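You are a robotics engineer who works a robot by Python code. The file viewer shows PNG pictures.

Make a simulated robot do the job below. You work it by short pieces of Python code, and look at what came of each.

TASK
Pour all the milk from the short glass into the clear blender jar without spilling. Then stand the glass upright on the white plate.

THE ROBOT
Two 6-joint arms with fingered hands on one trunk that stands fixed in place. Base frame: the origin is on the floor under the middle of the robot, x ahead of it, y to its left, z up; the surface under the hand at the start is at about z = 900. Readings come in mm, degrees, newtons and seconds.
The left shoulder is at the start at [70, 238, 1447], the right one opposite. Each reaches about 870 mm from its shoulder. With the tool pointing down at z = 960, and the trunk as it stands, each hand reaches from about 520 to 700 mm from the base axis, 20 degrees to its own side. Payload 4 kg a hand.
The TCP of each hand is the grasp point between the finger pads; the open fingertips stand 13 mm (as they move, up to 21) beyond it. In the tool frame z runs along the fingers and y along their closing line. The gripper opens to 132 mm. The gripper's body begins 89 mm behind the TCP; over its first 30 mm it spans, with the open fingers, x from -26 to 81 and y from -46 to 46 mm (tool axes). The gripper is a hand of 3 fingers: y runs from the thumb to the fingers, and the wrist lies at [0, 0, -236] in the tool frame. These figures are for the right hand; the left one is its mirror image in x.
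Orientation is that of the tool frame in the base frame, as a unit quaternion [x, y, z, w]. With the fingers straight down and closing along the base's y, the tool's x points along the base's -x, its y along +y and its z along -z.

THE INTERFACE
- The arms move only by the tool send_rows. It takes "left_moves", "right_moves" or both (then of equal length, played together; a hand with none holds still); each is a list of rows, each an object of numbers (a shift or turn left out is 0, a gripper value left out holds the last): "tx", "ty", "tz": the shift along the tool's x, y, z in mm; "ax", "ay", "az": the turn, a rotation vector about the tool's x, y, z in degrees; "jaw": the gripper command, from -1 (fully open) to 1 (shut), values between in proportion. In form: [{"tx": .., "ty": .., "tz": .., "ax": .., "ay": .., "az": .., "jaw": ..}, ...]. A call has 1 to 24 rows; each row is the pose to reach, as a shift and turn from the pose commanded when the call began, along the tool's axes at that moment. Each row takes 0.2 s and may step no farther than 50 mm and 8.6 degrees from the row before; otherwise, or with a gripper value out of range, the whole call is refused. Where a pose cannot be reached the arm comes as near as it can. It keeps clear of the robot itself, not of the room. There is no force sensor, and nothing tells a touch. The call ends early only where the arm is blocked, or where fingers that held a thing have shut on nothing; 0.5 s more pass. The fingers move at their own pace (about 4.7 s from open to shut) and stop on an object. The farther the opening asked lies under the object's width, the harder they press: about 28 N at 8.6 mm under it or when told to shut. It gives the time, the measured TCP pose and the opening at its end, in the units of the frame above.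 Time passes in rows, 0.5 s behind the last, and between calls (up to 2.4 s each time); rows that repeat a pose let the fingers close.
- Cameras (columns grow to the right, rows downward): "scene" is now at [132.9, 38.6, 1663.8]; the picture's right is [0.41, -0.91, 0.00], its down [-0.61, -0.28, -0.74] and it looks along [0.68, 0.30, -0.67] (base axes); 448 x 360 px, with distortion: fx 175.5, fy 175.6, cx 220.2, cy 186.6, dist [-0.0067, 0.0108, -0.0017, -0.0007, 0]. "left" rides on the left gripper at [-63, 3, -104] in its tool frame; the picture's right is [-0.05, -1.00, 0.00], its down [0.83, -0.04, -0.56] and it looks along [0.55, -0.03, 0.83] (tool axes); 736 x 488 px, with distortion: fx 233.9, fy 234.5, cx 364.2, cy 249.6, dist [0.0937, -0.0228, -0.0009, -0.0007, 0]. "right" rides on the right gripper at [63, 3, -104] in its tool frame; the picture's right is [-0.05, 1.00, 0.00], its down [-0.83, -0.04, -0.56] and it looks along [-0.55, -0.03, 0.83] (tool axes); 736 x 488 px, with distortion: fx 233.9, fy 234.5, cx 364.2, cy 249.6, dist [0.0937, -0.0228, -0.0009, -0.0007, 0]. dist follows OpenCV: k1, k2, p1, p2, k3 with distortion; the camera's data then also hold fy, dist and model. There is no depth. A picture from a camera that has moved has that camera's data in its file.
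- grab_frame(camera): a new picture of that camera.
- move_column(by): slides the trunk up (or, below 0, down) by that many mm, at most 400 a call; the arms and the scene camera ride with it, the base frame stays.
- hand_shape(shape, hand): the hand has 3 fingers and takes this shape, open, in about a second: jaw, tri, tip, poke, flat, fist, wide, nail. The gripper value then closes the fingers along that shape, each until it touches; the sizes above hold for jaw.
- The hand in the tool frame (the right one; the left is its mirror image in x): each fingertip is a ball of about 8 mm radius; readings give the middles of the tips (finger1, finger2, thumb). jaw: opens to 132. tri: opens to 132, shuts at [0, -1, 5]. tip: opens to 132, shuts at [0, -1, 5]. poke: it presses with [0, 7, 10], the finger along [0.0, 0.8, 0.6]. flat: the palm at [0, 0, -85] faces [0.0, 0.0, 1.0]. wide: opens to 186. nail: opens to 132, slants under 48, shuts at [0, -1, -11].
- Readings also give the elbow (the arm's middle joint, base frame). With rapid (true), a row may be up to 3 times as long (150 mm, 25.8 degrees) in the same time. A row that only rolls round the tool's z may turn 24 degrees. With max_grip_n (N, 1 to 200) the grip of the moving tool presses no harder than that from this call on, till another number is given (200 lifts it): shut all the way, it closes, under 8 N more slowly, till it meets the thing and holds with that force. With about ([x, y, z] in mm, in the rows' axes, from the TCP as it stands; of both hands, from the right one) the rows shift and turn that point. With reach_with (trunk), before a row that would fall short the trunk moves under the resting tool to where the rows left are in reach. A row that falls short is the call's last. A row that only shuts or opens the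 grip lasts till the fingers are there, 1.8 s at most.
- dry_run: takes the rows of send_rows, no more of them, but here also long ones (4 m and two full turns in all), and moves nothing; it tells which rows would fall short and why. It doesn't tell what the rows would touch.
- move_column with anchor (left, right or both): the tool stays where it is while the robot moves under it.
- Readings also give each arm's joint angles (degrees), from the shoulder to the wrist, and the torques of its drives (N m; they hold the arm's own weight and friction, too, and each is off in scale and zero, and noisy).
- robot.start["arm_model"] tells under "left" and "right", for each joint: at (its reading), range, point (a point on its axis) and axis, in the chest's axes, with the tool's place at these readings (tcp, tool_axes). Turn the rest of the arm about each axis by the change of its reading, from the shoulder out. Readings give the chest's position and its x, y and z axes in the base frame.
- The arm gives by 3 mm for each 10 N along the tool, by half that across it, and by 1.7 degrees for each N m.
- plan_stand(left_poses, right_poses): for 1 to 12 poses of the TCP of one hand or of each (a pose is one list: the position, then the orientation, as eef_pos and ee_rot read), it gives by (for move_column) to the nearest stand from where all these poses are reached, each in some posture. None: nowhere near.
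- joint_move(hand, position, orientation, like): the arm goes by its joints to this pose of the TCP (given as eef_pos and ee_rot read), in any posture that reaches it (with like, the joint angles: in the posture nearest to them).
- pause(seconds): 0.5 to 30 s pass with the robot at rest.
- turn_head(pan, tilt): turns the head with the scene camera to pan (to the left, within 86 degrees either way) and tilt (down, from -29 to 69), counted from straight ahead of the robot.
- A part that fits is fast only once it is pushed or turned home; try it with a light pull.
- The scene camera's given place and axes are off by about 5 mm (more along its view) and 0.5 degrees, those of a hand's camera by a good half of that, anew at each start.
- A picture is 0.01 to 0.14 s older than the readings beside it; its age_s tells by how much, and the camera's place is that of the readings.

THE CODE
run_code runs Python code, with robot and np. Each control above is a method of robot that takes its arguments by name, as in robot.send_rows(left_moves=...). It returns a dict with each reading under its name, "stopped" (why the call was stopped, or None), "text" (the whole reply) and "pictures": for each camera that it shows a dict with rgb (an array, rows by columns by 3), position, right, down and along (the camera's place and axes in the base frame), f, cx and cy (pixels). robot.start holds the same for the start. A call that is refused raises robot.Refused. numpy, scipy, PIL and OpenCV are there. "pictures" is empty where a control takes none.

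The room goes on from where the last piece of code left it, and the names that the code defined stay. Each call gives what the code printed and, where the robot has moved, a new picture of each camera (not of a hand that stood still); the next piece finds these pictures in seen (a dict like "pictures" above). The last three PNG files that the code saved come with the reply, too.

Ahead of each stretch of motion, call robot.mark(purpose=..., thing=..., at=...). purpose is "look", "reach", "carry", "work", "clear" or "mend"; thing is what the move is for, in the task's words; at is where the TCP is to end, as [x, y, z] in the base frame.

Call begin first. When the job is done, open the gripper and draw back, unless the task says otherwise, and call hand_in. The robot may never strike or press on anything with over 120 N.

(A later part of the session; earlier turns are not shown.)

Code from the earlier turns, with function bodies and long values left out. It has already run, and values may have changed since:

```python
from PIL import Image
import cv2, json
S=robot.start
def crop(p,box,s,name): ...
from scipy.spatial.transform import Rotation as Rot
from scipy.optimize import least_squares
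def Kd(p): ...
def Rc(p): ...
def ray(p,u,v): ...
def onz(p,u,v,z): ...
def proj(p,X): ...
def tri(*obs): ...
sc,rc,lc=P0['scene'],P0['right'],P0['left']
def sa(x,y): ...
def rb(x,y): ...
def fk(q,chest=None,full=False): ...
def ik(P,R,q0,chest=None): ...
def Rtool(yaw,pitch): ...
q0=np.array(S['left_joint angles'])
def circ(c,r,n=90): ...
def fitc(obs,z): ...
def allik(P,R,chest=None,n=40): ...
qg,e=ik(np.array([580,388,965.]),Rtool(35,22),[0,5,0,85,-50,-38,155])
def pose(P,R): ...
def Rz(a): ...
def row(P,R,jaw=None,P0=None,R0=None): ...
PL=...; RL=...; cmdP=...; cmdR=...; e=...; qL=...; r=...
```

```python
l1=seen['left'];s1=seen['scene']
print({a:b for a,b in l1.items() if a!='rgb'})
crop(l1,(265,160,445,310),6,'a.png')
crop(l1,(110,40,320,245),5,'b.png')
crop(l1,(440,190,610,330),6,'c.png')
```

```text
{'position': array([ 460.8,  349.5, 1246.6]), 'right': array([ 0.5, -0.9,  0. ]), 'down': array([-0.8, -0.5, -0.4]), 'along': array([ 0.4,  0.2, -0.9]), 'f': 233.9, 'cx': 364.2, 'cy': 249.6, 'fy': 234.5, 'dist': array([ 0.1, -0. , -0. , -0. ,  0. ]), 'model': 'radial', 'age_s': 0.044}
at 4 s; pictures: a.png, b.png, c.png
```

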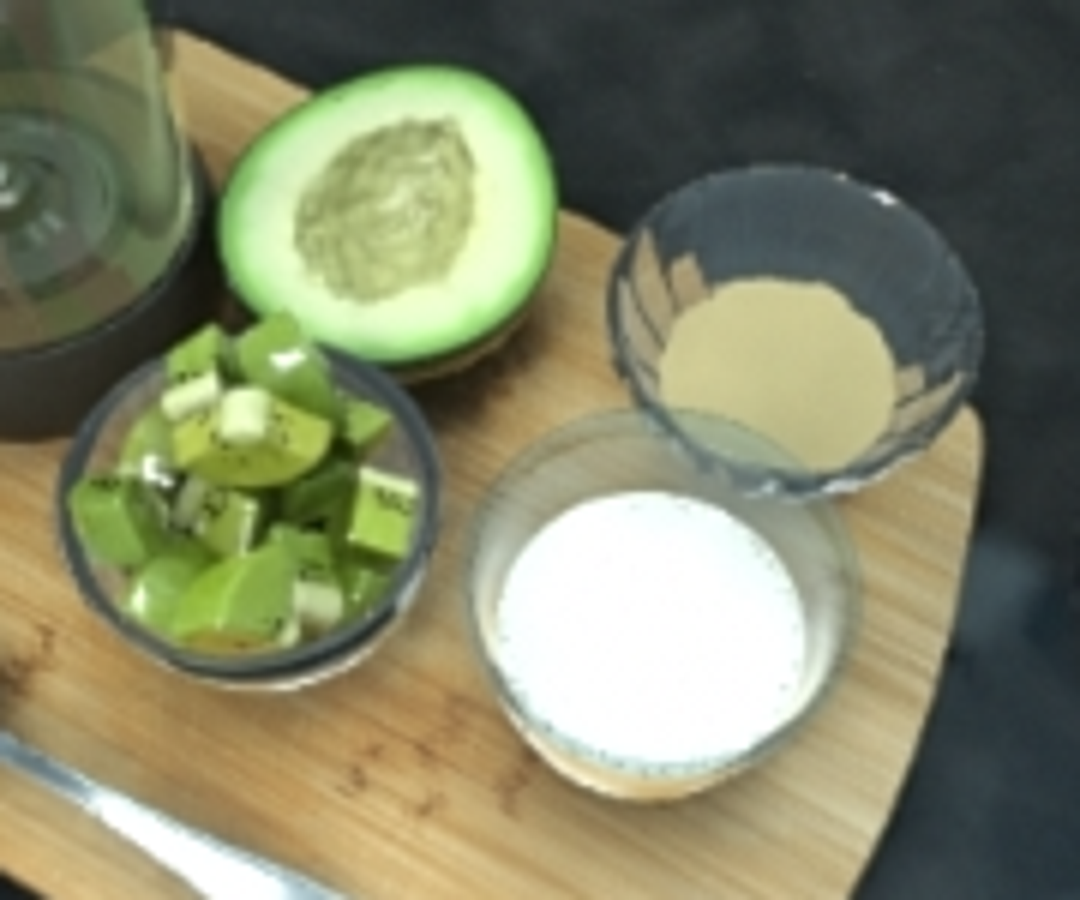

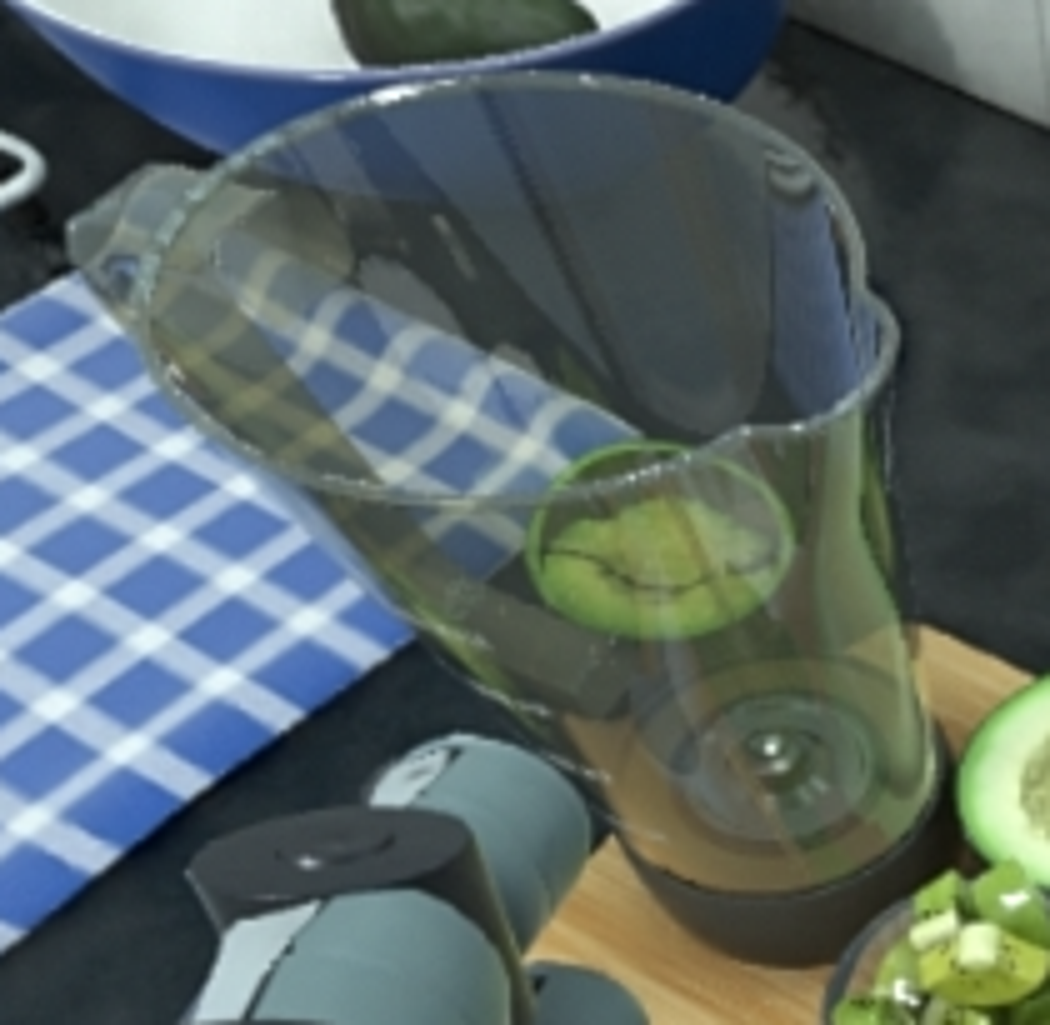

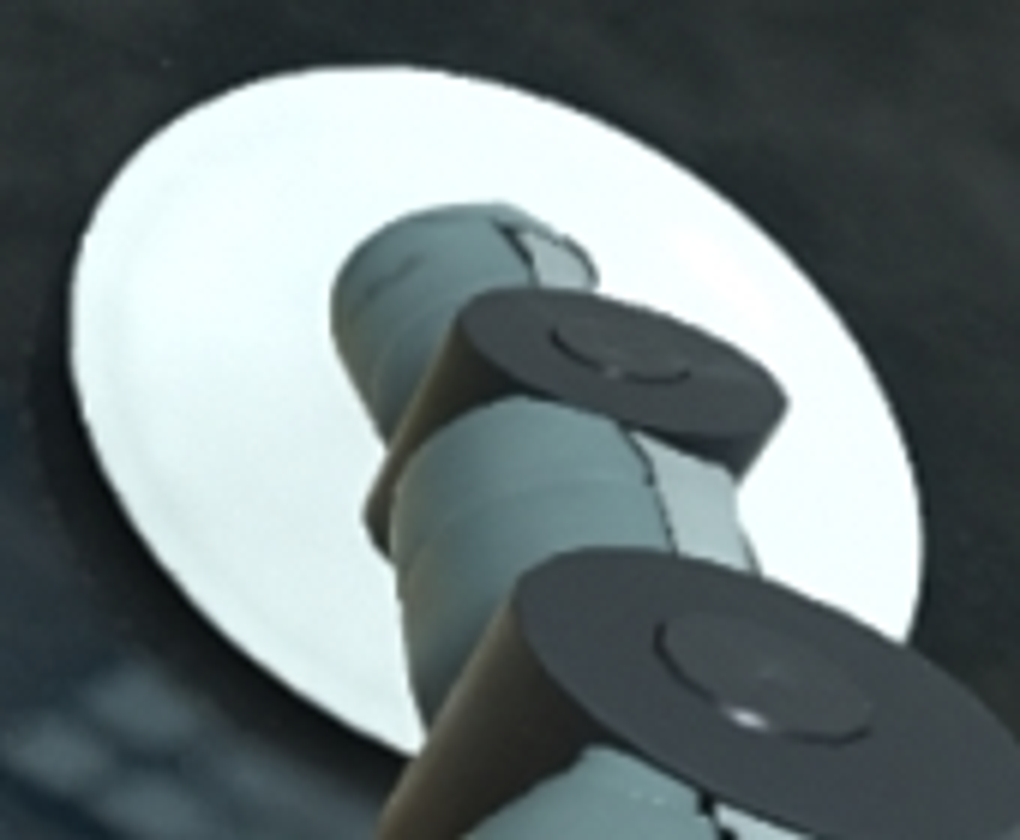

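```python
def mk(p,x0,y0,s): return lambda x,y:(p,x0+(x+.5)/s-.5,y0+(y+.5)/s-.5)
la,lb,lcc=mk(l1,265,160,6),mk(l1,110,40,5),mk(l1,440,190,6)
l0a=mk(lc,270,0,5);sb=mk(sc,135,165,14)
sc['n']=s1['n']='s';rc['n']='r';lc['n']=l1['n']='l'
def L(f,pts): return [f(*p) for p in pts]
PTS={'blade':[sa(318,356),rb(1075,365),lb(770,745)],
 'avoc':[sa(446,345),rb(708,548),la(385,208)],
 'kiwiwhite':[rb(712,272),la(388,512)],
 'bc_br':[sa(648,395),rb(126,714),la(978,412)],
 'bc_bl':[rb(872,645),la(175,30)],
 'bc_fr':[sa(515,628),l0a(935,308),(l1,370.5,365.5)],
 'bc_fl':[sa(187,482),l0a(165,258)],
 'spoonend':[l0a(790,218),(l1,336,324)],
 'knob':[sa(835,709),(rc,423,14),(lc,592,43)]}
del PTS['kiwiwhite']
CIR={'milk':(L(rb,[(545,175),(603,235),(560,350),(490,420),(430,452),(392,390),(425,280),(480,210)])+L(la,[(645,491),(750,528),(806,630),(765,730),(655,772),(540,725),(497,630),(545,530)]),[578,385,965,30]),
 'rim':(L(rb,[(650,127),(708,190),(670,320),(560,440),(470,470)])+L(la,[(660,407),(800,460),(860,590),(810,715),(665,778),(520,720),(466,590),(525,455)]),[578,385,990,39]),
 'bot':(L(rb,[(295,380),(310,320),(350,260),(320,425)])+L(la,[(645,802),(580,785),(705,790),(540,755)]),[578,385,920,30]),
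 'kiwi':(L(rb,[(930,33),(1000,120),(955,255),(740,385),(690,150),(800,72)])+L(la,[(57,515),(110,388),(385,375),(442,490),(385,615),(250,680),(115,630)]),[560,475,960,45]),
 'honey':(L(rb,[(450,485),(525,560),(470,690),(300,778),(208,690),(270,570)])+L(la,[(790,163),(920,215),(983,330),(930,450),(810,500),(670,440),(608,310),(660,200)]),[668,390,960,45]),
 'plate':([(rc,472,103.5),(rc,506,135),(rc,490,182),(rc,442,204.5),(rc,408,168),(rc,425,125)]+L(sa,[(686,425),(810,328),(948,440),(825,537),(725,505),(905,362)])+L(lcc,[(70,320),(150,140),(370,65),(620,130),(830,310),(922,550),(908,635),(400,748),(220,635),(110,470)]),[720,210,915,100]),
 'jar':(L(lb,[(143,320),(180,210),(280,125),(400,85),(550,70),(700,92),(810,155),(862,250),(700,455),(560,495),(420,503),(280,475),(180,400)])+L(sb,[(400,118),(500,160),(545,240),(300,135),(225,185)]),[608,595,1100,60]),
 'jarbase':(L(lb,[(640,855),(700,888),(790,892),(880,855),(935,790)]),[608,595,940,50])}
def adj(p,c):
    q=dict(p);R=Rc(p);q['position']=np.array(p['position'])+R.T@c[:3]
    R2=Rot.from_rotvec(np.radians(c[3:])).as_matrix()@R
    q['right'],q['down'],q['along']=R2;return q
def BA():
    pn=list(PTS);cn=list(CIR)
    x0=np.r_[np.zeros(18),np.concatenate([tri(*PTS[k])[0] for k in pn]),np.concatenate([CIR[k][1] for k in cn])]
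    cache={}
    def rr(p,u,v,C):
        key=(id(p),u,v)
        if key not in cache: cache[key]=Rc(p)@ray(p,u,v)
        c,M=C[p['n']];R=Rc(p)
        return np.array(p['position'])+R.T@c[:3],R.T@M.T@cache[key]
    def f(x):
        C={n:(x[6*i:6*i+6],Rot.from_rotvec(np.radians(x[6*i+3:6*i+6])).as_matrix()) for i,n in enumerate('srl')}
        res=list(x[:18]/np.array([4,4,7,.5,.5,.5]+[2.5,2.5,4,.3,.3,.3]*2));o=18
        for k in pn:
            X=x[o:o+3];o+=3
            for p,u,v in PTS[k]:
                O,d=rr(p,u,v,C);res+=list(np.cross(d,(X-O)/np.linalg.norm(X-O))*p['f']/.8)
        cs={}
        for k in cn:
            c=x[o:o+4];o+=4;cs[k]=c
            for p,u,v in CIR[k][0]:
                O,d=rr(p,u,v,C);t=(c[2]-O[2])/d[2];X=O+d*t
                n=X[:2]-c[:2];nn=np.linalg.norm(n);n=n/nn
                tg=np.array([-n[1],n[0],0]);m=np.cross(tg,d);m/=np.linalg.norm(m)
                res.append((nn-c[3])*abs(m[:2]@n)/t*p['f']/.7)
        res+=list((cs['milk'][:2]-cs['rim'][:2])/.3)+list((cs['bot'][:2]-cs['rim'][:2])/.3)+list((cs['jar'][:2]-cs['jarbase'][:2])/.5)+list((cs['jar'][:2]-x[18:20])/2)
        return np.array(res)
    s=least_squares(f,x0,loss='soft_l1');x=s.x
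    sd=np.sqrt(np.diag(np.linalg.pinv(s.jac.T@s.jac)))
    print('cams',np.round(x[:18],2).tolist(),'rms',np.sqrt(np.mean(s.fun**2)));o=18;out={}
    for k in pn: print(k,x[o:o+3],sd[o:o+3]);out[k]=x[o:o+3];o+=3
    for k in cn: print(k,x[o:o+4],sd[o:o+4]);out[k]=x[o:o+4];o+=4
    out['cam']={n:x[6*i:6*i+6] for i,n in enumerate('srl')}
    return out
M=BA()
```

```text
cams [0.32, 1.14, -4.4, 0.76, 0.09, -0.1, 0.2, 0.29, -0.36, -0.05, 0.03, -0.06, 0.25, -0.83, 2.71, 0.09, -0.31, -0.44] rms 0.7760462735102354
blade [602.7 579.9 962.1] [3.9 7.2 7.8]
avoc [648.6 498.6 954.8] [4.2 5.2 7. ]
bc_br [693.2 342.1 921.3] [4.  3.2 6.1]
bc_bl [688.6 598.4 928.7] [5.4 8.1 8.7]
bc_fr [474.  331.3 916.2] [ 2.6  3.1 10.2]
bc_fl [473.6 620.8 921.2] [ 3.3  5.4 12.1]
spoonend [495.  393.7 916.3] [ 2.5  3.1 11.3]
knob [498.3 115.6 939.2] [2.9 2.8 6.9]
milk [576.9 384.5 964.4  32.7] [2.7 3.  5.4 0.6]
rim [576.9 384.5 987.3  40.2] [2.7 3.  5.  0.7]
bot [576.9 384.5 929.6  29.8] [2.7 3.  6.3 1.7]
kiwi [560.2 476.3 964.2  42.1] [2.9 4.5 6.8 1.1]
honey [667.9 392.5 959.5  47.2] [3.5 3.4 5.2 0.8]
plate [715.1 207.3 926.4  98.9] [3.6 2.5 5.1 1.1]
jar [ 603.1  579.5 1093.9   61.5] [4.  7.1 4.8 1.7]
jarbase [603.  579.5 957.2  47.7] [4.  7.2 8.6 2. ]
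at 4 s; pictures: none, as the robot has not moved
```

```python
qn=np.array(r['left_joint angles'])
for dz in (0,-80,-150):
  ch=np.array(r['chest position'])+[0,0,dz]
  for pitch in (20,25,30):
    R=Rtool(50,pitch);G=np.array([577,384.5,957]);u=np.array([np.cos(np.radians(50)),np.sin(np.radians(50)),0])
    print(dz,pitch,*[(ik(P,RR,[0,5,0,85,-50,-45,155],ch)[0].round().tolist()) for P,RR in [(G-60*u+[0,0,15],R),(G,R),(G+[0,0,120],R),(np.array([715,207,948]),Rtool(15,pitch))]])
for pitch in (25,30):
    R=Rtool(50,pitch)
    print(robot.dry_run(left_moves=[row(G-60*u+[0,0,15],R),row(G,R),row(G+[0,0,80],R),row([540,480,1170],R),row([555,620,1180],R),row([570,610,1170],R@Rz(135)),row([555,620,1180],R),row([640,330,1100],Rtool(25,pitch)),row([715,207,1000],Rtool(10,pitch)),row([715,207,945],Rtool(10,pitch))])['text'])
crop(sc,(30,70,140,170),8,'a.png');crop(s1,(110,165,230,300),7,'b.png')
print((proj(sc,lc['position'])-[30,70])*8,(proj(s1,l1['position'])-[110,165])*7)
```

```text
0 20 [-2.0, -10.0, 0.0, 85.0, -79.0, -51.0, 172.0] [5.0, -2.0, 0.0, 76.0, -71.0, -50.0, 172.0] [3.0, -4.0, 0.0, 97.0, -62.0, -57.0, 153.0] [21.0, -9.0, 0.0, 51.0, -84.0, -20.0, 172.0]
0 25 [-2.0, -10.0, 0.0, 87.0, -72.0, -52.0, 167.0] [5.0, -2.0, 0.0, 76.0, -67.0, -51.0, 170.0] [4.0, -3.0, 0.0, 99.0, -55.0, -62.0, 147.0] [22.0, -9.0, 0.0, 52.0, -71.0, -21.0, 160.0]
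0 30 [-2.0, -9.0, 0.0, 90.0, -63.0, -55.0, 159.0] [6.0, -1.0, 0.0, 79.0, -57.0, -54.0, 162.0] [6.0, -2.0, 0.0, 101.0, -48.0, -67.0, 142.0] [22.0, -9.0, 0.0, 55.0, -53.0, -25.0, 142.0]
-80 20 [-4.0, -13.0, 0.0, 99.0, -74.0, -53.0, 157.0] [3.0, -4.0, 0.0, 90.0, -66.0, -54.0, 160.0] [6.0, -5.0, 0.0, 109.0, -56.0, -65.0, 139.0] [16.0, -11.0, 0.0, 71.0, -56.0, -25.0, 139.0]
-80 25 [-3.0, -13.0, 0.0, 102.0, -65.0, -57.0, 150.0] [4.0, -3.0, 0.0, 93.0, -58.0, -58.0, 154.0] [8.0, -4.0, 0.0, 110.0, -50.0, -71.0, 135.0] [17.0, -11.0, 0.0, 73.0, -44.0, -31.0, 128.0]
-80 30 [-2.0, -12.0, 0.0, 104.0, -58.0, -62.0, 144.0] [5.0, -2.0, 0.0, 95.0, -50.0, -62.0, 148.0] [11.0, -2.0, 0.0, 110.0, -45.0, -77.0, 132.0] [19.0, -11.0, 0.0, 74.0, -37.0, -37.0, 121.0]
-150 20 [-3.0, -17.0, 0.0, 110.0, -69.0, -57.0, 143.0] [4.0, -5.0, 0.0, 102.0, -60.0, -60.0, 147.0] [12.0, -6.0, 0.0, 116.0, -54.0, -72.0, 128.0] [16.0, -13.0, 0.0, 84.0, -41.0, -34.0, 120.0]
-150 25 [-1.0, -16.0, 0.0, 112.0, -62.0, -62.0, 137.0] [5.0, -3.0, 0.0, 104.0, -53.0, -65.0, 142.0] [14.0, -5.0, 0.0, 116.0, -49.0, -79.0, 125.0] [18.0, -13.0, 0.0, 85.0, -36.0, -41.0, 115.0]
-150 30 [1.0, -14.0, 0.0, 114.0, -56.0, -68.0, 133.0] [7.0, -2.0, 0.0, 105.0, -46.0, -71.0, 138.0] [17.0, -3.0, 0.0, 116.0, -44.0, -86.0, 123.0] [20.0, -13.0, 0.0, 85.0, -31.0, -48.0, 111.0]
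every row is in reach
left fingertips at the last pose, as now bent (base frame): [[712.0, 282.0, 954.0], [702.0, 280.0, 932.0], [732.0, 134.0, 943.0]]
every row is in reach
left fingertips at the last pose, as now bent (base frame): [[712.0, 282.0, 953.0], [700.0, 280.0, 932.0], [731.0, 134.0, 943.0]]
[[567.  332.2]] [[464.2 197.2]]
at 4 s; pictures: scene, a.png, b.png
```

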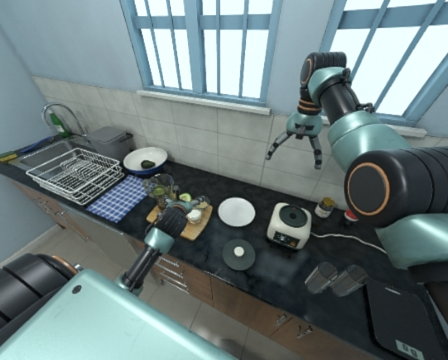

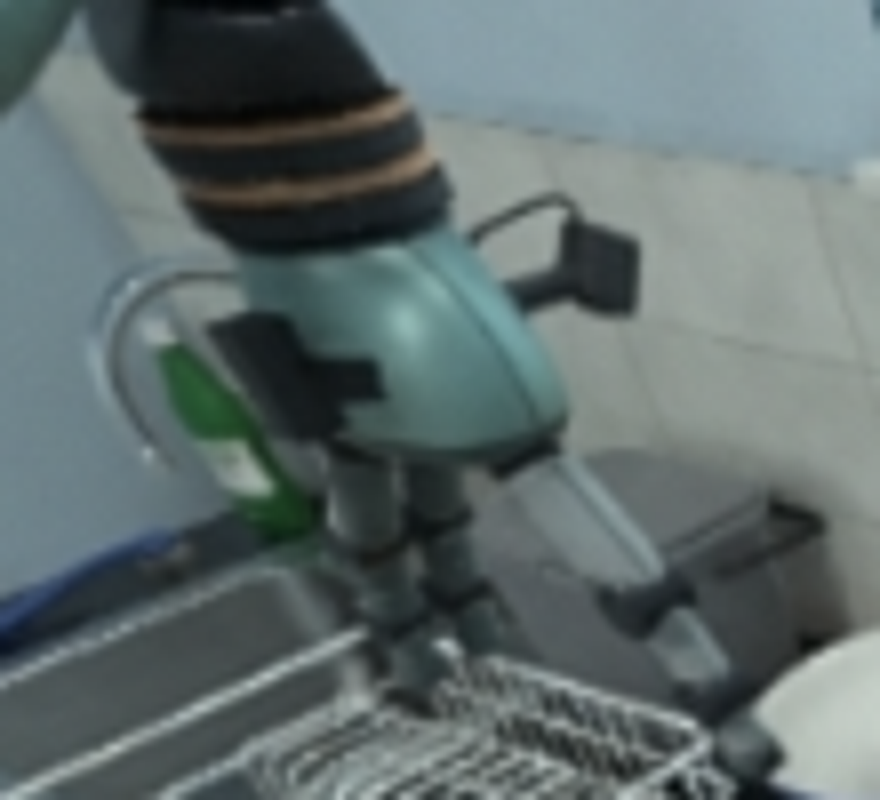

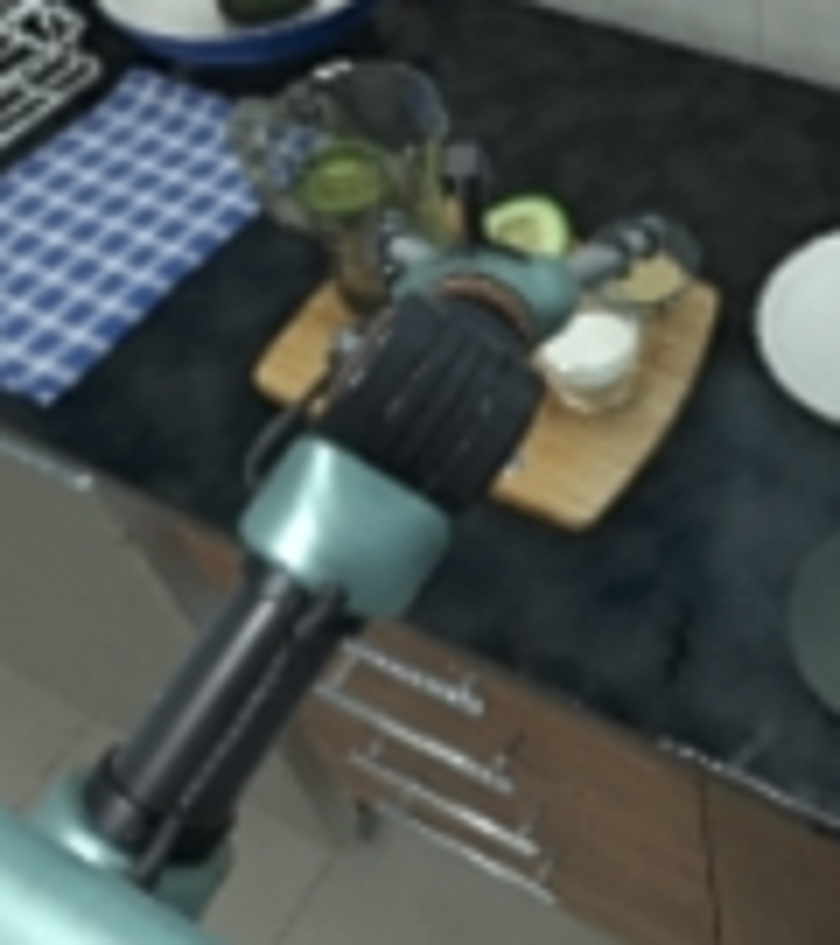

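```python
from scipy.spatial.transform import Slerp
def ease(s): return s*s*(3-2*s)
def line(P,R,n,P0=None,R0=None):
    P0=cmdP if P0 is None else P0;R0=cmdR if R0 is None else R0
    sl=Slerp([0,1],Rot.from_matrix([R0,R]))
    return [(P0+(np.array(P)-P0)*ease((i+1)/n),sl(ease((i+1)/n)).as_matrix()) for i in range(n)]
def show(r):
    print('stopped',r['stopped'],'clock',r['clock'])
    for k in ['left_eef_pos','left_gripper_width','left_fingertips','left_joint angles','left_joint torques','chest position']: print(k,r[k])
    print('err',np.array(r['left_eef_pos'])-cmdP,(Rot.from_quat(r['left_ee_rot'])*Rot.from_matrix(cmdR).inv()).as_rotvec(degrees=True))
def go(path,jaw=None,**kw):
    global cmdP,cmdR,r
    J=jaw if isinstance(jaw,list) else [jaw]*len(path)
    rows=[row(P,R,j) for (P,R),j in zip(path,J)]
    t=robot.dry_run(left_moves=rows)['text']
    if 'every row is in reach' not in t: raise RuntimeError(t)
    r=robot.send_rows(left_moves=rows,**kw)
    cmdP,cmdR=np.array(path[-1][0],float),path[-1][1].copy();show(r)
    if r['stopped']: print(r['text']);raise RuntimeError('stopped')
    return r
PITCH=28;RG=Rtool(50,PITCH);G=np.array([577,384.5,958.])
PRE=G-70*RG[:,2]
robot.mark(purpose='reach',thing='short glass of milk',at=PRE.tolist())
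go(line(PRE,RG,10),jaw=-0.485);
```

```text
Traceback (most recent call last):
  File "code12", line 25, in <module>
    go(line(PRE,RG,10),jaw=-0.485);
    ~~^^^^^^^^^^^^^^^^^^^^^^^^^^^^
  File "code12", line 17, in go
    if 'every row is in reach' not in t: raise RuntimeError(t)
                                         ^^^^^^^^^^^^^^^^^^^^^
RuntimeError: left hand would fall short: row 9, 10 (row 9: the arm would meet the robot's body; short by 8.0 mm and 1.0 degrees; the last pose is in reach with the trunk moved by -500.0 mm; with reach_with the robot looks for a place from which the rows are in reach)
left fingertips at the last pose, as now bent (base frame): [[487.0, 392.0, 999.0], [480.0, 384.0, 978.0], [597.0, 292.0, 989.0]]
at 4 s; pictures: scene
```

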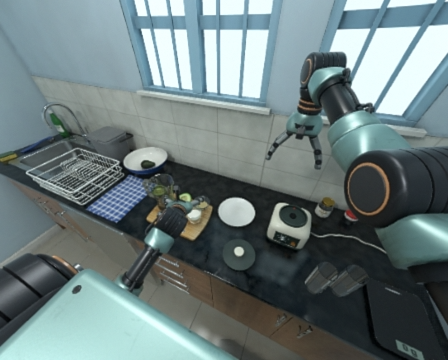

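```python
def hd(a): return np.array([np.cos(np.radians(a)),np.sin(np.radians(a)),0])
PRE=G-45*hd(42)+[0,0,45];RP=Rtool(44,PITCH)
p1=line(PRE,RP,10);p2=line(G,RG,6,PRE,RP);p3=line(G+[0,0,100],RG,6,G,RG)
t=robot.dry_run(left_moves=[row(*p) for p in p1+p2+p3])['text'];print(t)
if 'every row' in t:
    robot.mark(purpose='reach',thing='short glass of milk',at=PRE.tolist())
    go(p1,jaw=-0.485)
```

```text
every row is in reach
left fingertips at the last pose, as now bent (base frame): [[527.0, 440.0, 1066.0], [520.0, 431.0, 1045.0], [637.0, 339.0, 1056.0]]
stopped None clock 6.7
left_eef_pos [542.7, 354.5, 1003.9]
left_gripper_width 95.2
left_fingertips [[-11.9, 56.9, 4.8], [11.7, 57.2, 4.5], [0.3, -57.9, 3.8]]
left_joint angles [-4.8, -5.4, 0.0, 98.4, -55.2, -52.1, 149.8]
left_joint torques [8.33, -0.28, -0.36, 6.85, -0.45, 0.09, -0.07]
chest position [5.2, 1.4, 1447.0]
err [-0.9  0.1  0.9] [ 0.   0.1 -0.1]
at 7 s; pictures: scene, left
```

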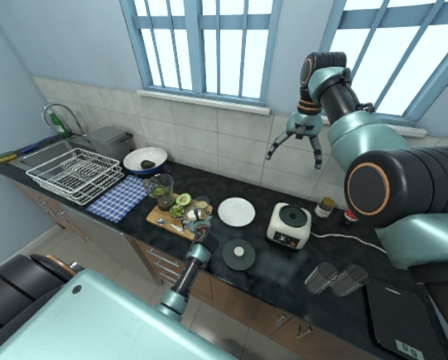

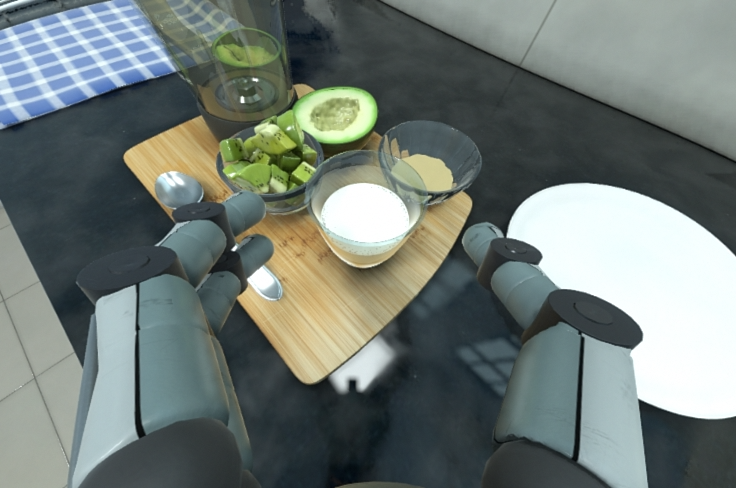

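```python
l2=seen['left'];l2['n']='l';s2=seen['scene']
crop(l2,(295,135,440,280),7,'a.png')
crop(l2,(200,70,490,225),4,'b.png')
def overlay(p,curves,box,s,name,n='l'):
    im=Image.fromarray(p['rgb']).crop(box);im=np.array(im.resize((im.width*s,im.height*s),Image.BICUBIC))
    pa=adj(p,M['cam'][n])
    for c in curves:
        c=np.atleast_2d(c);Xc=(c-pa['position'])@Rc(pa).T
        c=c[(Xc[:,2]>1)&(np.hypot(Xc[:,0],Xc[:,1])<1.9*Xc[:,2])]
        if len(c):
            for u,v in (proj(pa,c)-box[:2]+.5)*s-.5: cv2.circle(im,(int(round(u)),int(round(v))),1,(255,0,0),-1)
    Image.fromarray(im).save(name)
overlay(l2,[circ(M[k][:3],M[k][3]) for k in CIR],(100,40,736,440),2,'c.png')
```

```text
at 7 s; pictures: a.png, b.png, c.png
```

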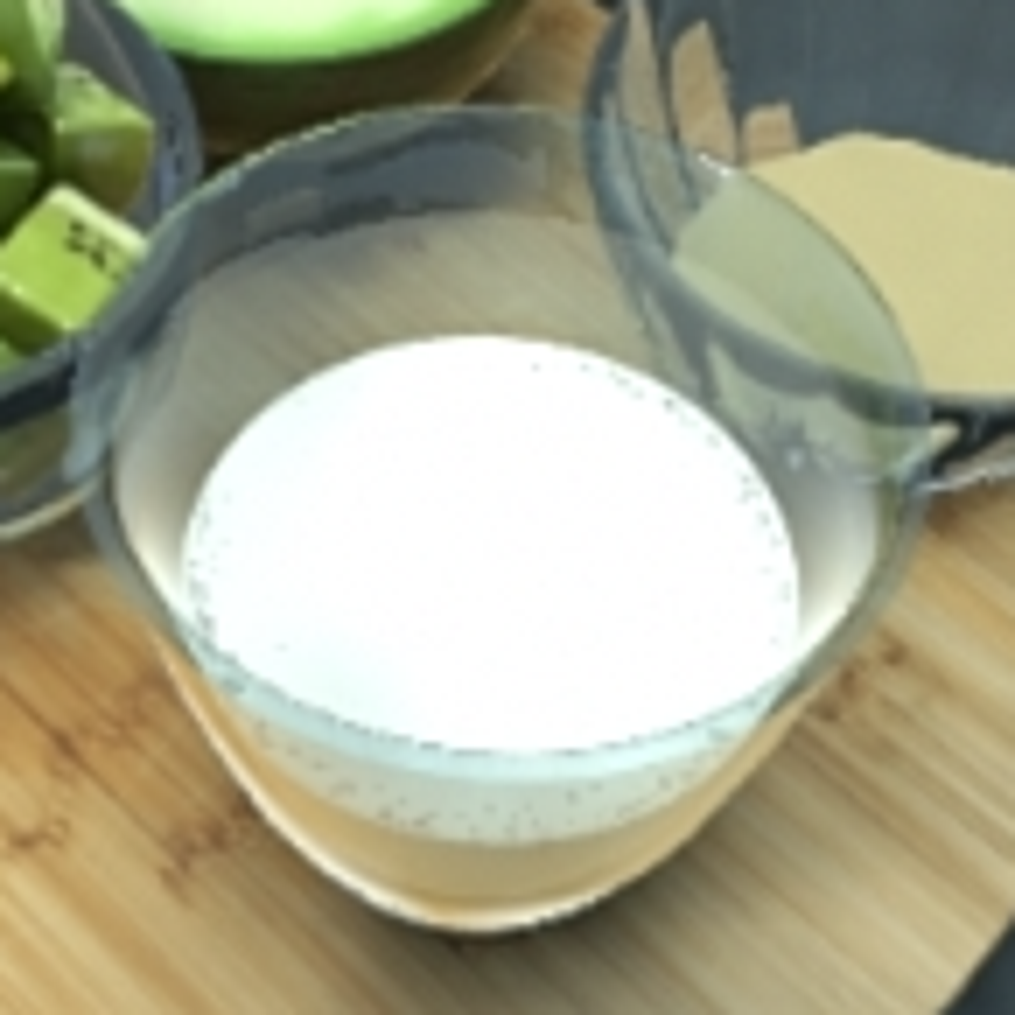

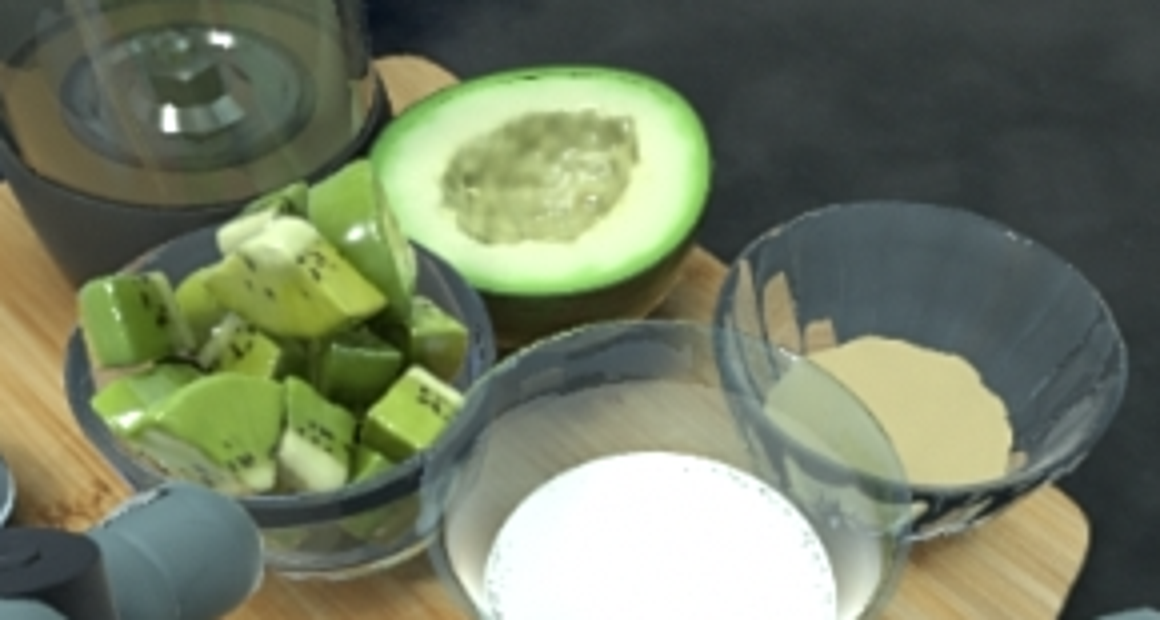

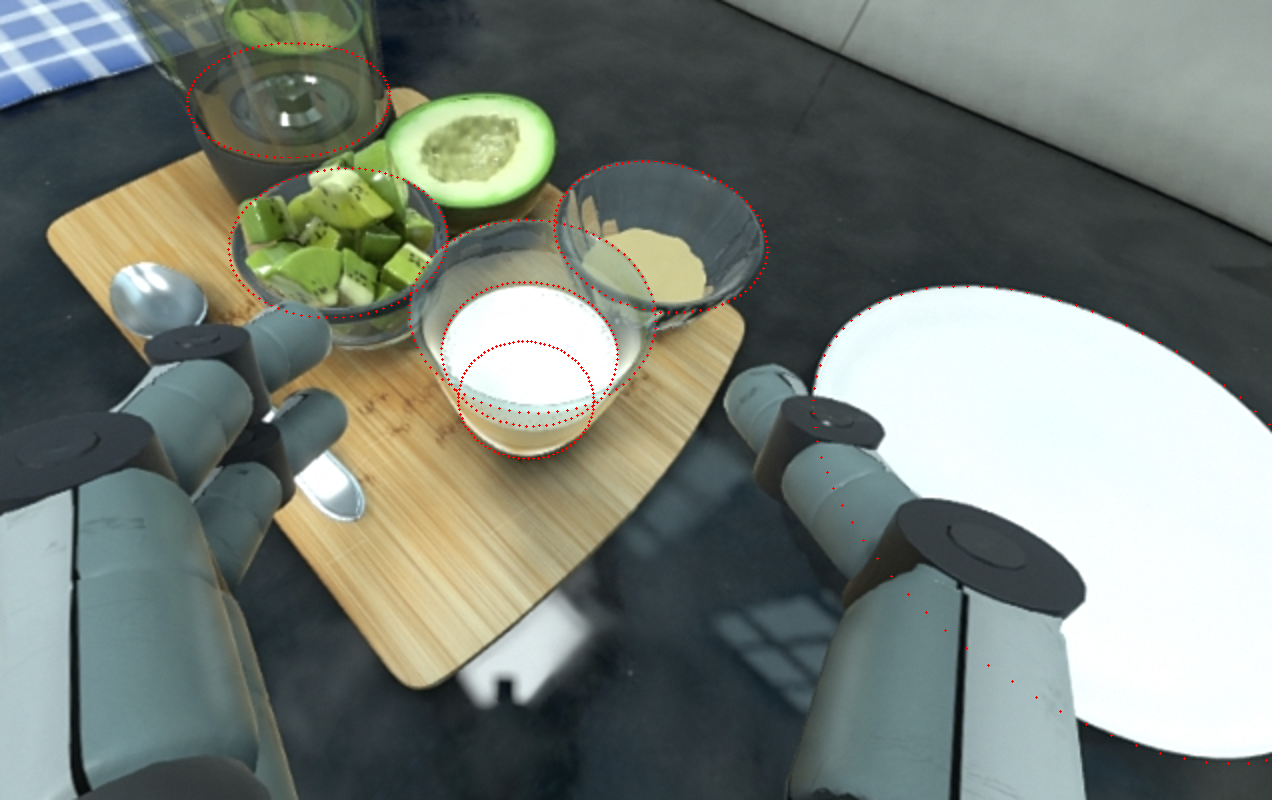

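```python
a2,b2,c2=mk(l2,295,135,7),mk(l2,200,70,4),mk(l2,100,40,2)
CIR['rim'][0].extend(L(a2,[(490,102),(330,125),(190,195),(100,330),(78,450),(130,590),(250,700),(520,778),(700,745),(860,630),(932,440),(880,290),(760,175),(620,115)]))
CIR['milk'][0].extend(L(a2,[(480,335),(300,392),(200,500),(181,585),(660,382),(770,490),(800,600),(490,843),(360,810),(640,815)]))
CIR['bot'][0].extend(L(a2,[(485,935),(400,917),(570,915)]))
CIR['kiwi'][0].extend(L(b2,[(65,370),(110,465),(290,525),(495,345),(455,270),(170,238)]))
CIR['honey'][0].extend(L(b2,[(885,200),(1030,235),(1128,365),(1080,460),(950,508),(760,238),(714,330)]))
CIR['plate'][0].extend(L(c2,[(815,385),(860,310),(965,286),(1100,312),(1240,395),(1215,758),(1100,730)]))
CIR['jarbase'][0].extend(L(b2,[(15,160),(80,197),(165,210),(250,202),(365,135),(378,90)]))
PTS['avoc'].append(b2(540,177));PTS['bc_br'].append(b2(1086,525));PTS['bc_bl'].append(b2(412,56));PTS['bc_fr'].append(c2(418,688));PTS['bc_fl'].append(c2(48,235));PTS['spoonend'].append(c2(357,519))
M=BA()
Pm=np.array(r['left_eef_pos']);Rm=Rot.from_quat(r['left_ee_rot']).as_matrix()
def ball(p,c,rad):
    d=c-p['position'];d/=np.linalg.norm(d);a=np.cross(d,[0,0,1]);a/=np.linalg.norm(a);b=np.cross(d,a);t=np.linspace(0,6.28,60)
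    return c+rad*(np.outer(np.cos(t),a)+np.outer(np.sin(t),b))
overlay(l2,[ball(l2,Pm+Rm@np.array(t),8.5) for t in r['left_fingertips']]+[circ([*M['rim'][:2],917],25),circ(M['rim'][:3],M['rim'][3])],(190,135,550,310),4,'a.png')
```

```text
cams [0.2, 1.03, -5.11, 0.78, 0.12, -0.08, 0.72, -0.06, 0.18, -0.08, 0.07, -0.09, -0.49, -0.64, 2.24, 0.15, -0.32, -0.47] rms 0.8417712981297177
blade [603.5 583.1 958.6] [2.2 3.1 4. ]
avoc [649.6 500.3 951.7] [2.4 3.  3.4]
bc_br [693.4 342.7 918.4] [2.7 1.9 3.7]
bc_bl [689.  603.8 923.5] [3.5 5.6 4.6]
bc_fr [473.1 332.8 918.1] [1.8 1.8 5.7]
bc_fl [473.9 622.8 914.7] [2.1 3.4 4. ]
spoonend [492.7 393.7 921.8] [1.7 2.1 4.6]
knob [497.9 115.8 939.4] [2.2 2.3 5.1]
milk [577.1 384.9 960.6  33.3] [1.5 1.8 2.6 0.3]
rim [577.1 384.9 986.7  40.2] [1.5 1.8 2.4 0.3]
bot [577.1 384.9 933.2  31.3] [1.5 1.8 4.7 1.4]
kiwi [560.4 477.5 962.2  42.4] [1.6 2.2 2.9 0.6]
honey [667.5 392.9 959.2  47. ] [1.9 1.9 2.7 0.6]
plate [714.6 207.5 926.3  98.9] [2.1 1.7 3.  0.7]
jar [ 604.   582.9 1092.    62.3] [1.9 2.7 2.5 0.7]
jarbase [603.7 583.1 951.   47.3] [1.8 2.7 2.7 0.9]
at 7 s; pictures: a.png
```

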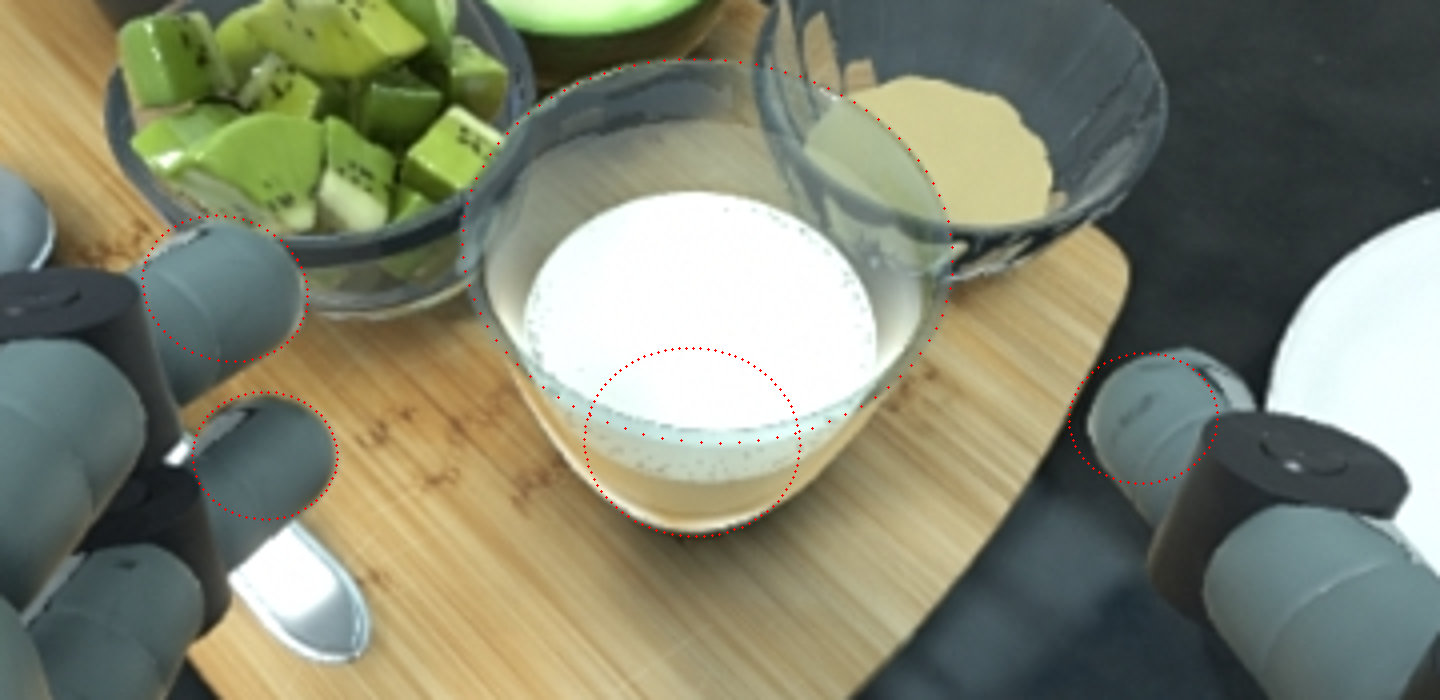

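```python
GC=np.array([577.1,385.2,961.]);G=GC-3*hd(50)
p2=line(G,RG,7)
for t in r['left_fingertips']:
    X=G+RG@np.array(t);print(X,[round(np.hypot(np.linalg.norm(X[:2]-M[k][:2])-M[k][3],max(0,X[2]-M[k][2]))-8.5,1) for k in('kiwi','honey')])
robot.mark(purpose='reach',thing='short glass of milk',at=G.tolist())
go(p2);
```

```text
[537.9 427.  969.3] [np.float64(6.2), np.float64(79.1)]
[530.4 418.5 948.6] [np.float64(15.3), np.float64(84.0)]
[621.6 348.1 959. ] [np.float64(92.2), np.float64(8.6)]
stopped None clock 8.5
left_eef_pos [575.0, 380.9, 962.4]
left_gripper_width 95.2
left_fingertips [[-11.9, 56.9, 4.8], [11.7, 57.2, 4.5], [0.3, -57.9, 3.8]]
left_joint angles [4.7, -2.4, 0.0, 80.4, -61.0, -53.0, 164.1]
left_joint torques [11.11, 0.43, -0.31, 6.97, -0.61, -0.02, -0.08]
chest position [4.2, 1.3, 1445.9]
err [-0.2 -2.   1.4] [ 0.1 -0.1  0. ]
at 9 s; pictures: scene, left
```

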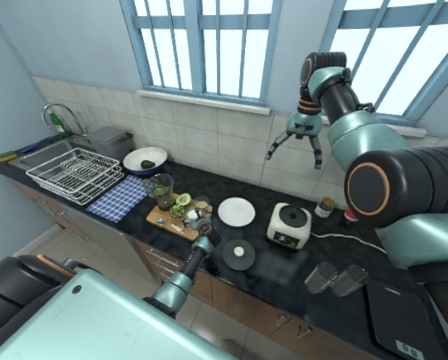

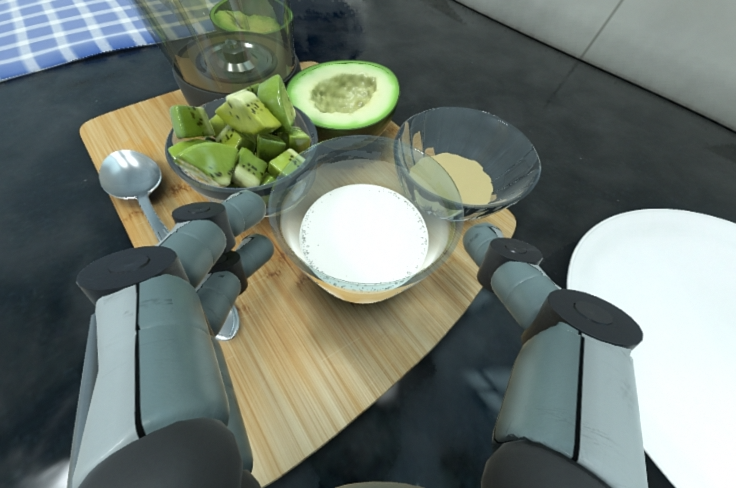

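```python
l3=seen['left'];l3['n']='l'
overlay(l3,[circ(M[k][:3],M[k][3]) for k in CIR],(220,100,520,320),4,'a.png')
Pm=np.array(r['left_eef_pos']);Rm=Rot.from_quat(r['left_ee_rot']).as_matrix()
for t in r['left_fingertips']:
    X=Pm+Rm@np.array(t)-[*M['rim'][:2],0];print(X@hd(50),X@hd(140),X[2])
```

```text
5.401047683872457 55.95209940125525 970.6552664218099
-5.880282994377658 56.241719985516696 949.9239447551831
-1.177085923406669 -58.853062663124206 960.3896479983356
at 9 s; pictures: a.png
```

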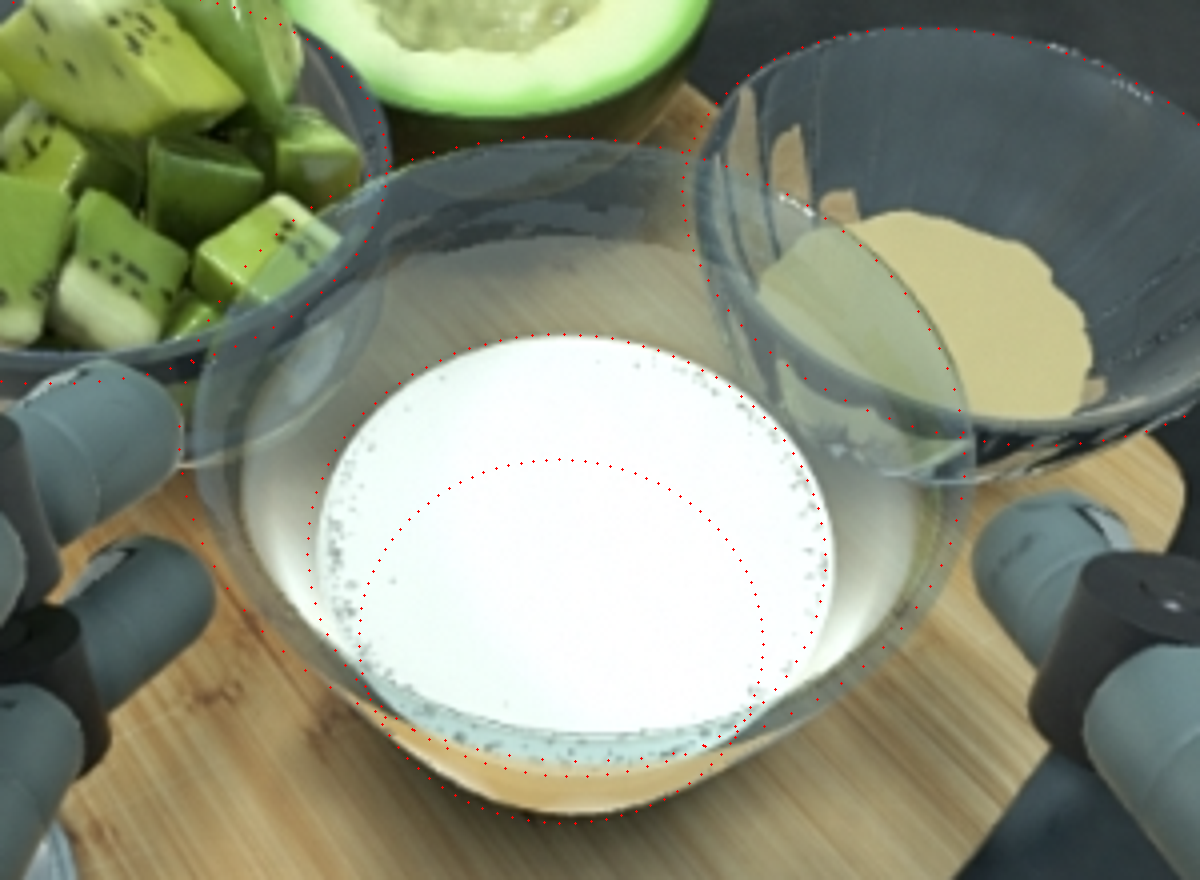

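```python
G=G+1.5*hd(50)+[0,0,-0.5]
robot.mark(purpose='reach',thing='short glass of milk',at=G.tolist())
go([(G,RG),(G,RG)],jaw=1,max_grip_n=18);
```

```text
stopped None clock 9.4
left_eef_pos [576.4, 382.9, 961.2]
left_gripper_width 82.0
left_fingertips [[-12.4, 47.9, 5.2], [12.4, 46.9, 4.9], [0.3, -50.5, 3.6]]
left_joint angles [5.0, -2.1, 0.0, 80.0, -60.6, -53.0, 164.1]
left_joint torques [10.6, 1.18, -0.32, 7.22, -0.67, -0.02, -0.06]
chest position [4.1, 1.3, 1445.9]
err [ 0.3 -1.2  0.7] [-0.   0.1  0.1]
at 10 s; pictures: scene, left
```

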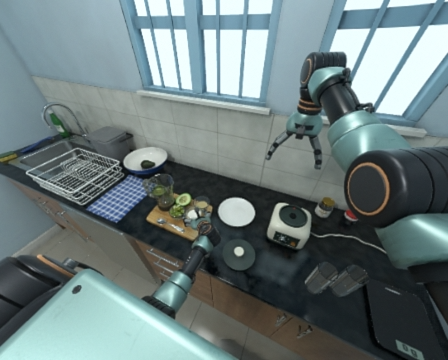

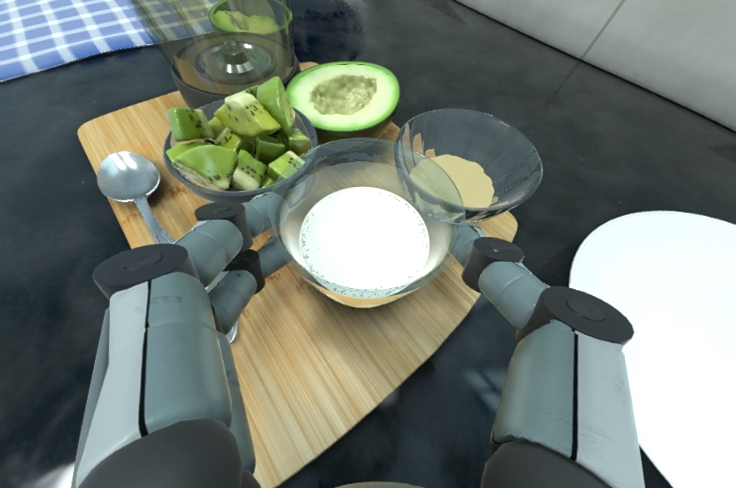

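```python
g=robot.grab_frame(camera='left');print(g['text'])
l4=g['pictures']['left'];l4['n']='l'
overlay(l4,[circ(M[k][:3],M[k][3]) for k in CIR],(220,100,520,320),4,'a.png')
```

```text
taken
at 10 s; pictures: a.png
```

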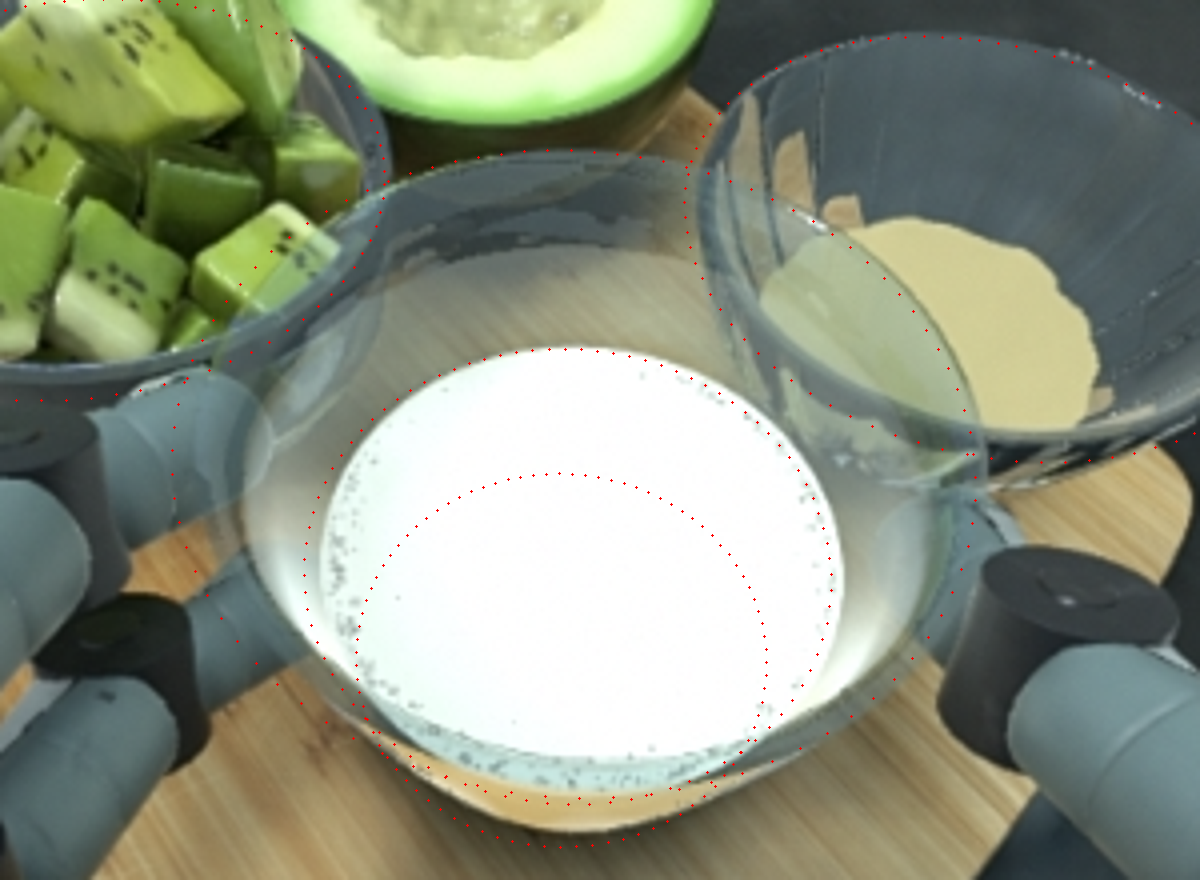

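```python
Pgrasp=np.array(r['left_eef_pos']);Rgrasp=Rot.from_quat(r['left_ee_rot']).as_matrix()
UP=G+[0,0,75]
robot.mark(purpose='carry',thing='short glass of milk',at=UP.tolist())
go(line(UP,RG,7));
```

```text
stopped None clock 11.7
left_eef_pos [574.6, 383.8, 1036.7]
left_gripper_width 65.7
left_fingertips [[-11.8, 44.1, 5.3], [11.1, 39.6, 5.5], [-0.6, -41.6, 4.4]]
left_joint angles [3.9, -2.6, 0.0, 95.0, -53.4, -60.5, 150.2]
left_joint torques [12.05, 1.8, -0.04, 7.96, -1.0, 0.29, -0.07]
chest position [4.5, 1.5, 1445.9]
err [-1.5 -0.3  1.2] [-0.2 -0.  -0. ]
at 12 s; pictures: scene, left
```

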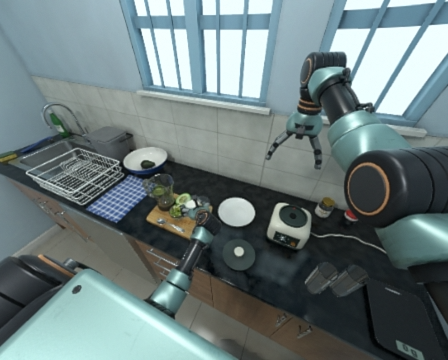

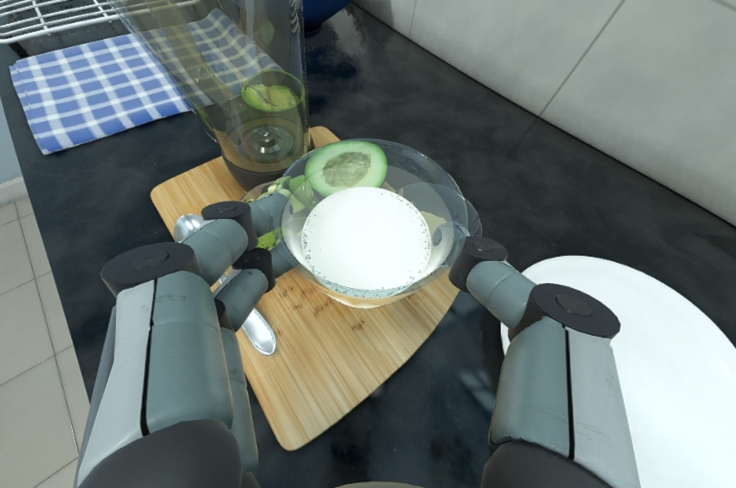

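```python
l5=seen['left'];l5['n']='l'
def meas(): return np.array(r['left_eef_pos']),Rot.from_quat(r['left_ee_rot']).as_matrix()
def toT(X): return (np.atleast_2d(X)-Pgrasp)@Rgrasp
Pm,Rm=meas()
cur=[toT(circ(M[k][:3],M[k][3]))@Rm.T+Pm for k in ('rim','milk','bot')]
overlay(l5,cur,(220,100,520,320),4,'a.png')
crop(l5,(260,125,490,320),5,'b.png')
```

```text
at 12 s; pictures: a.png, b.png
```

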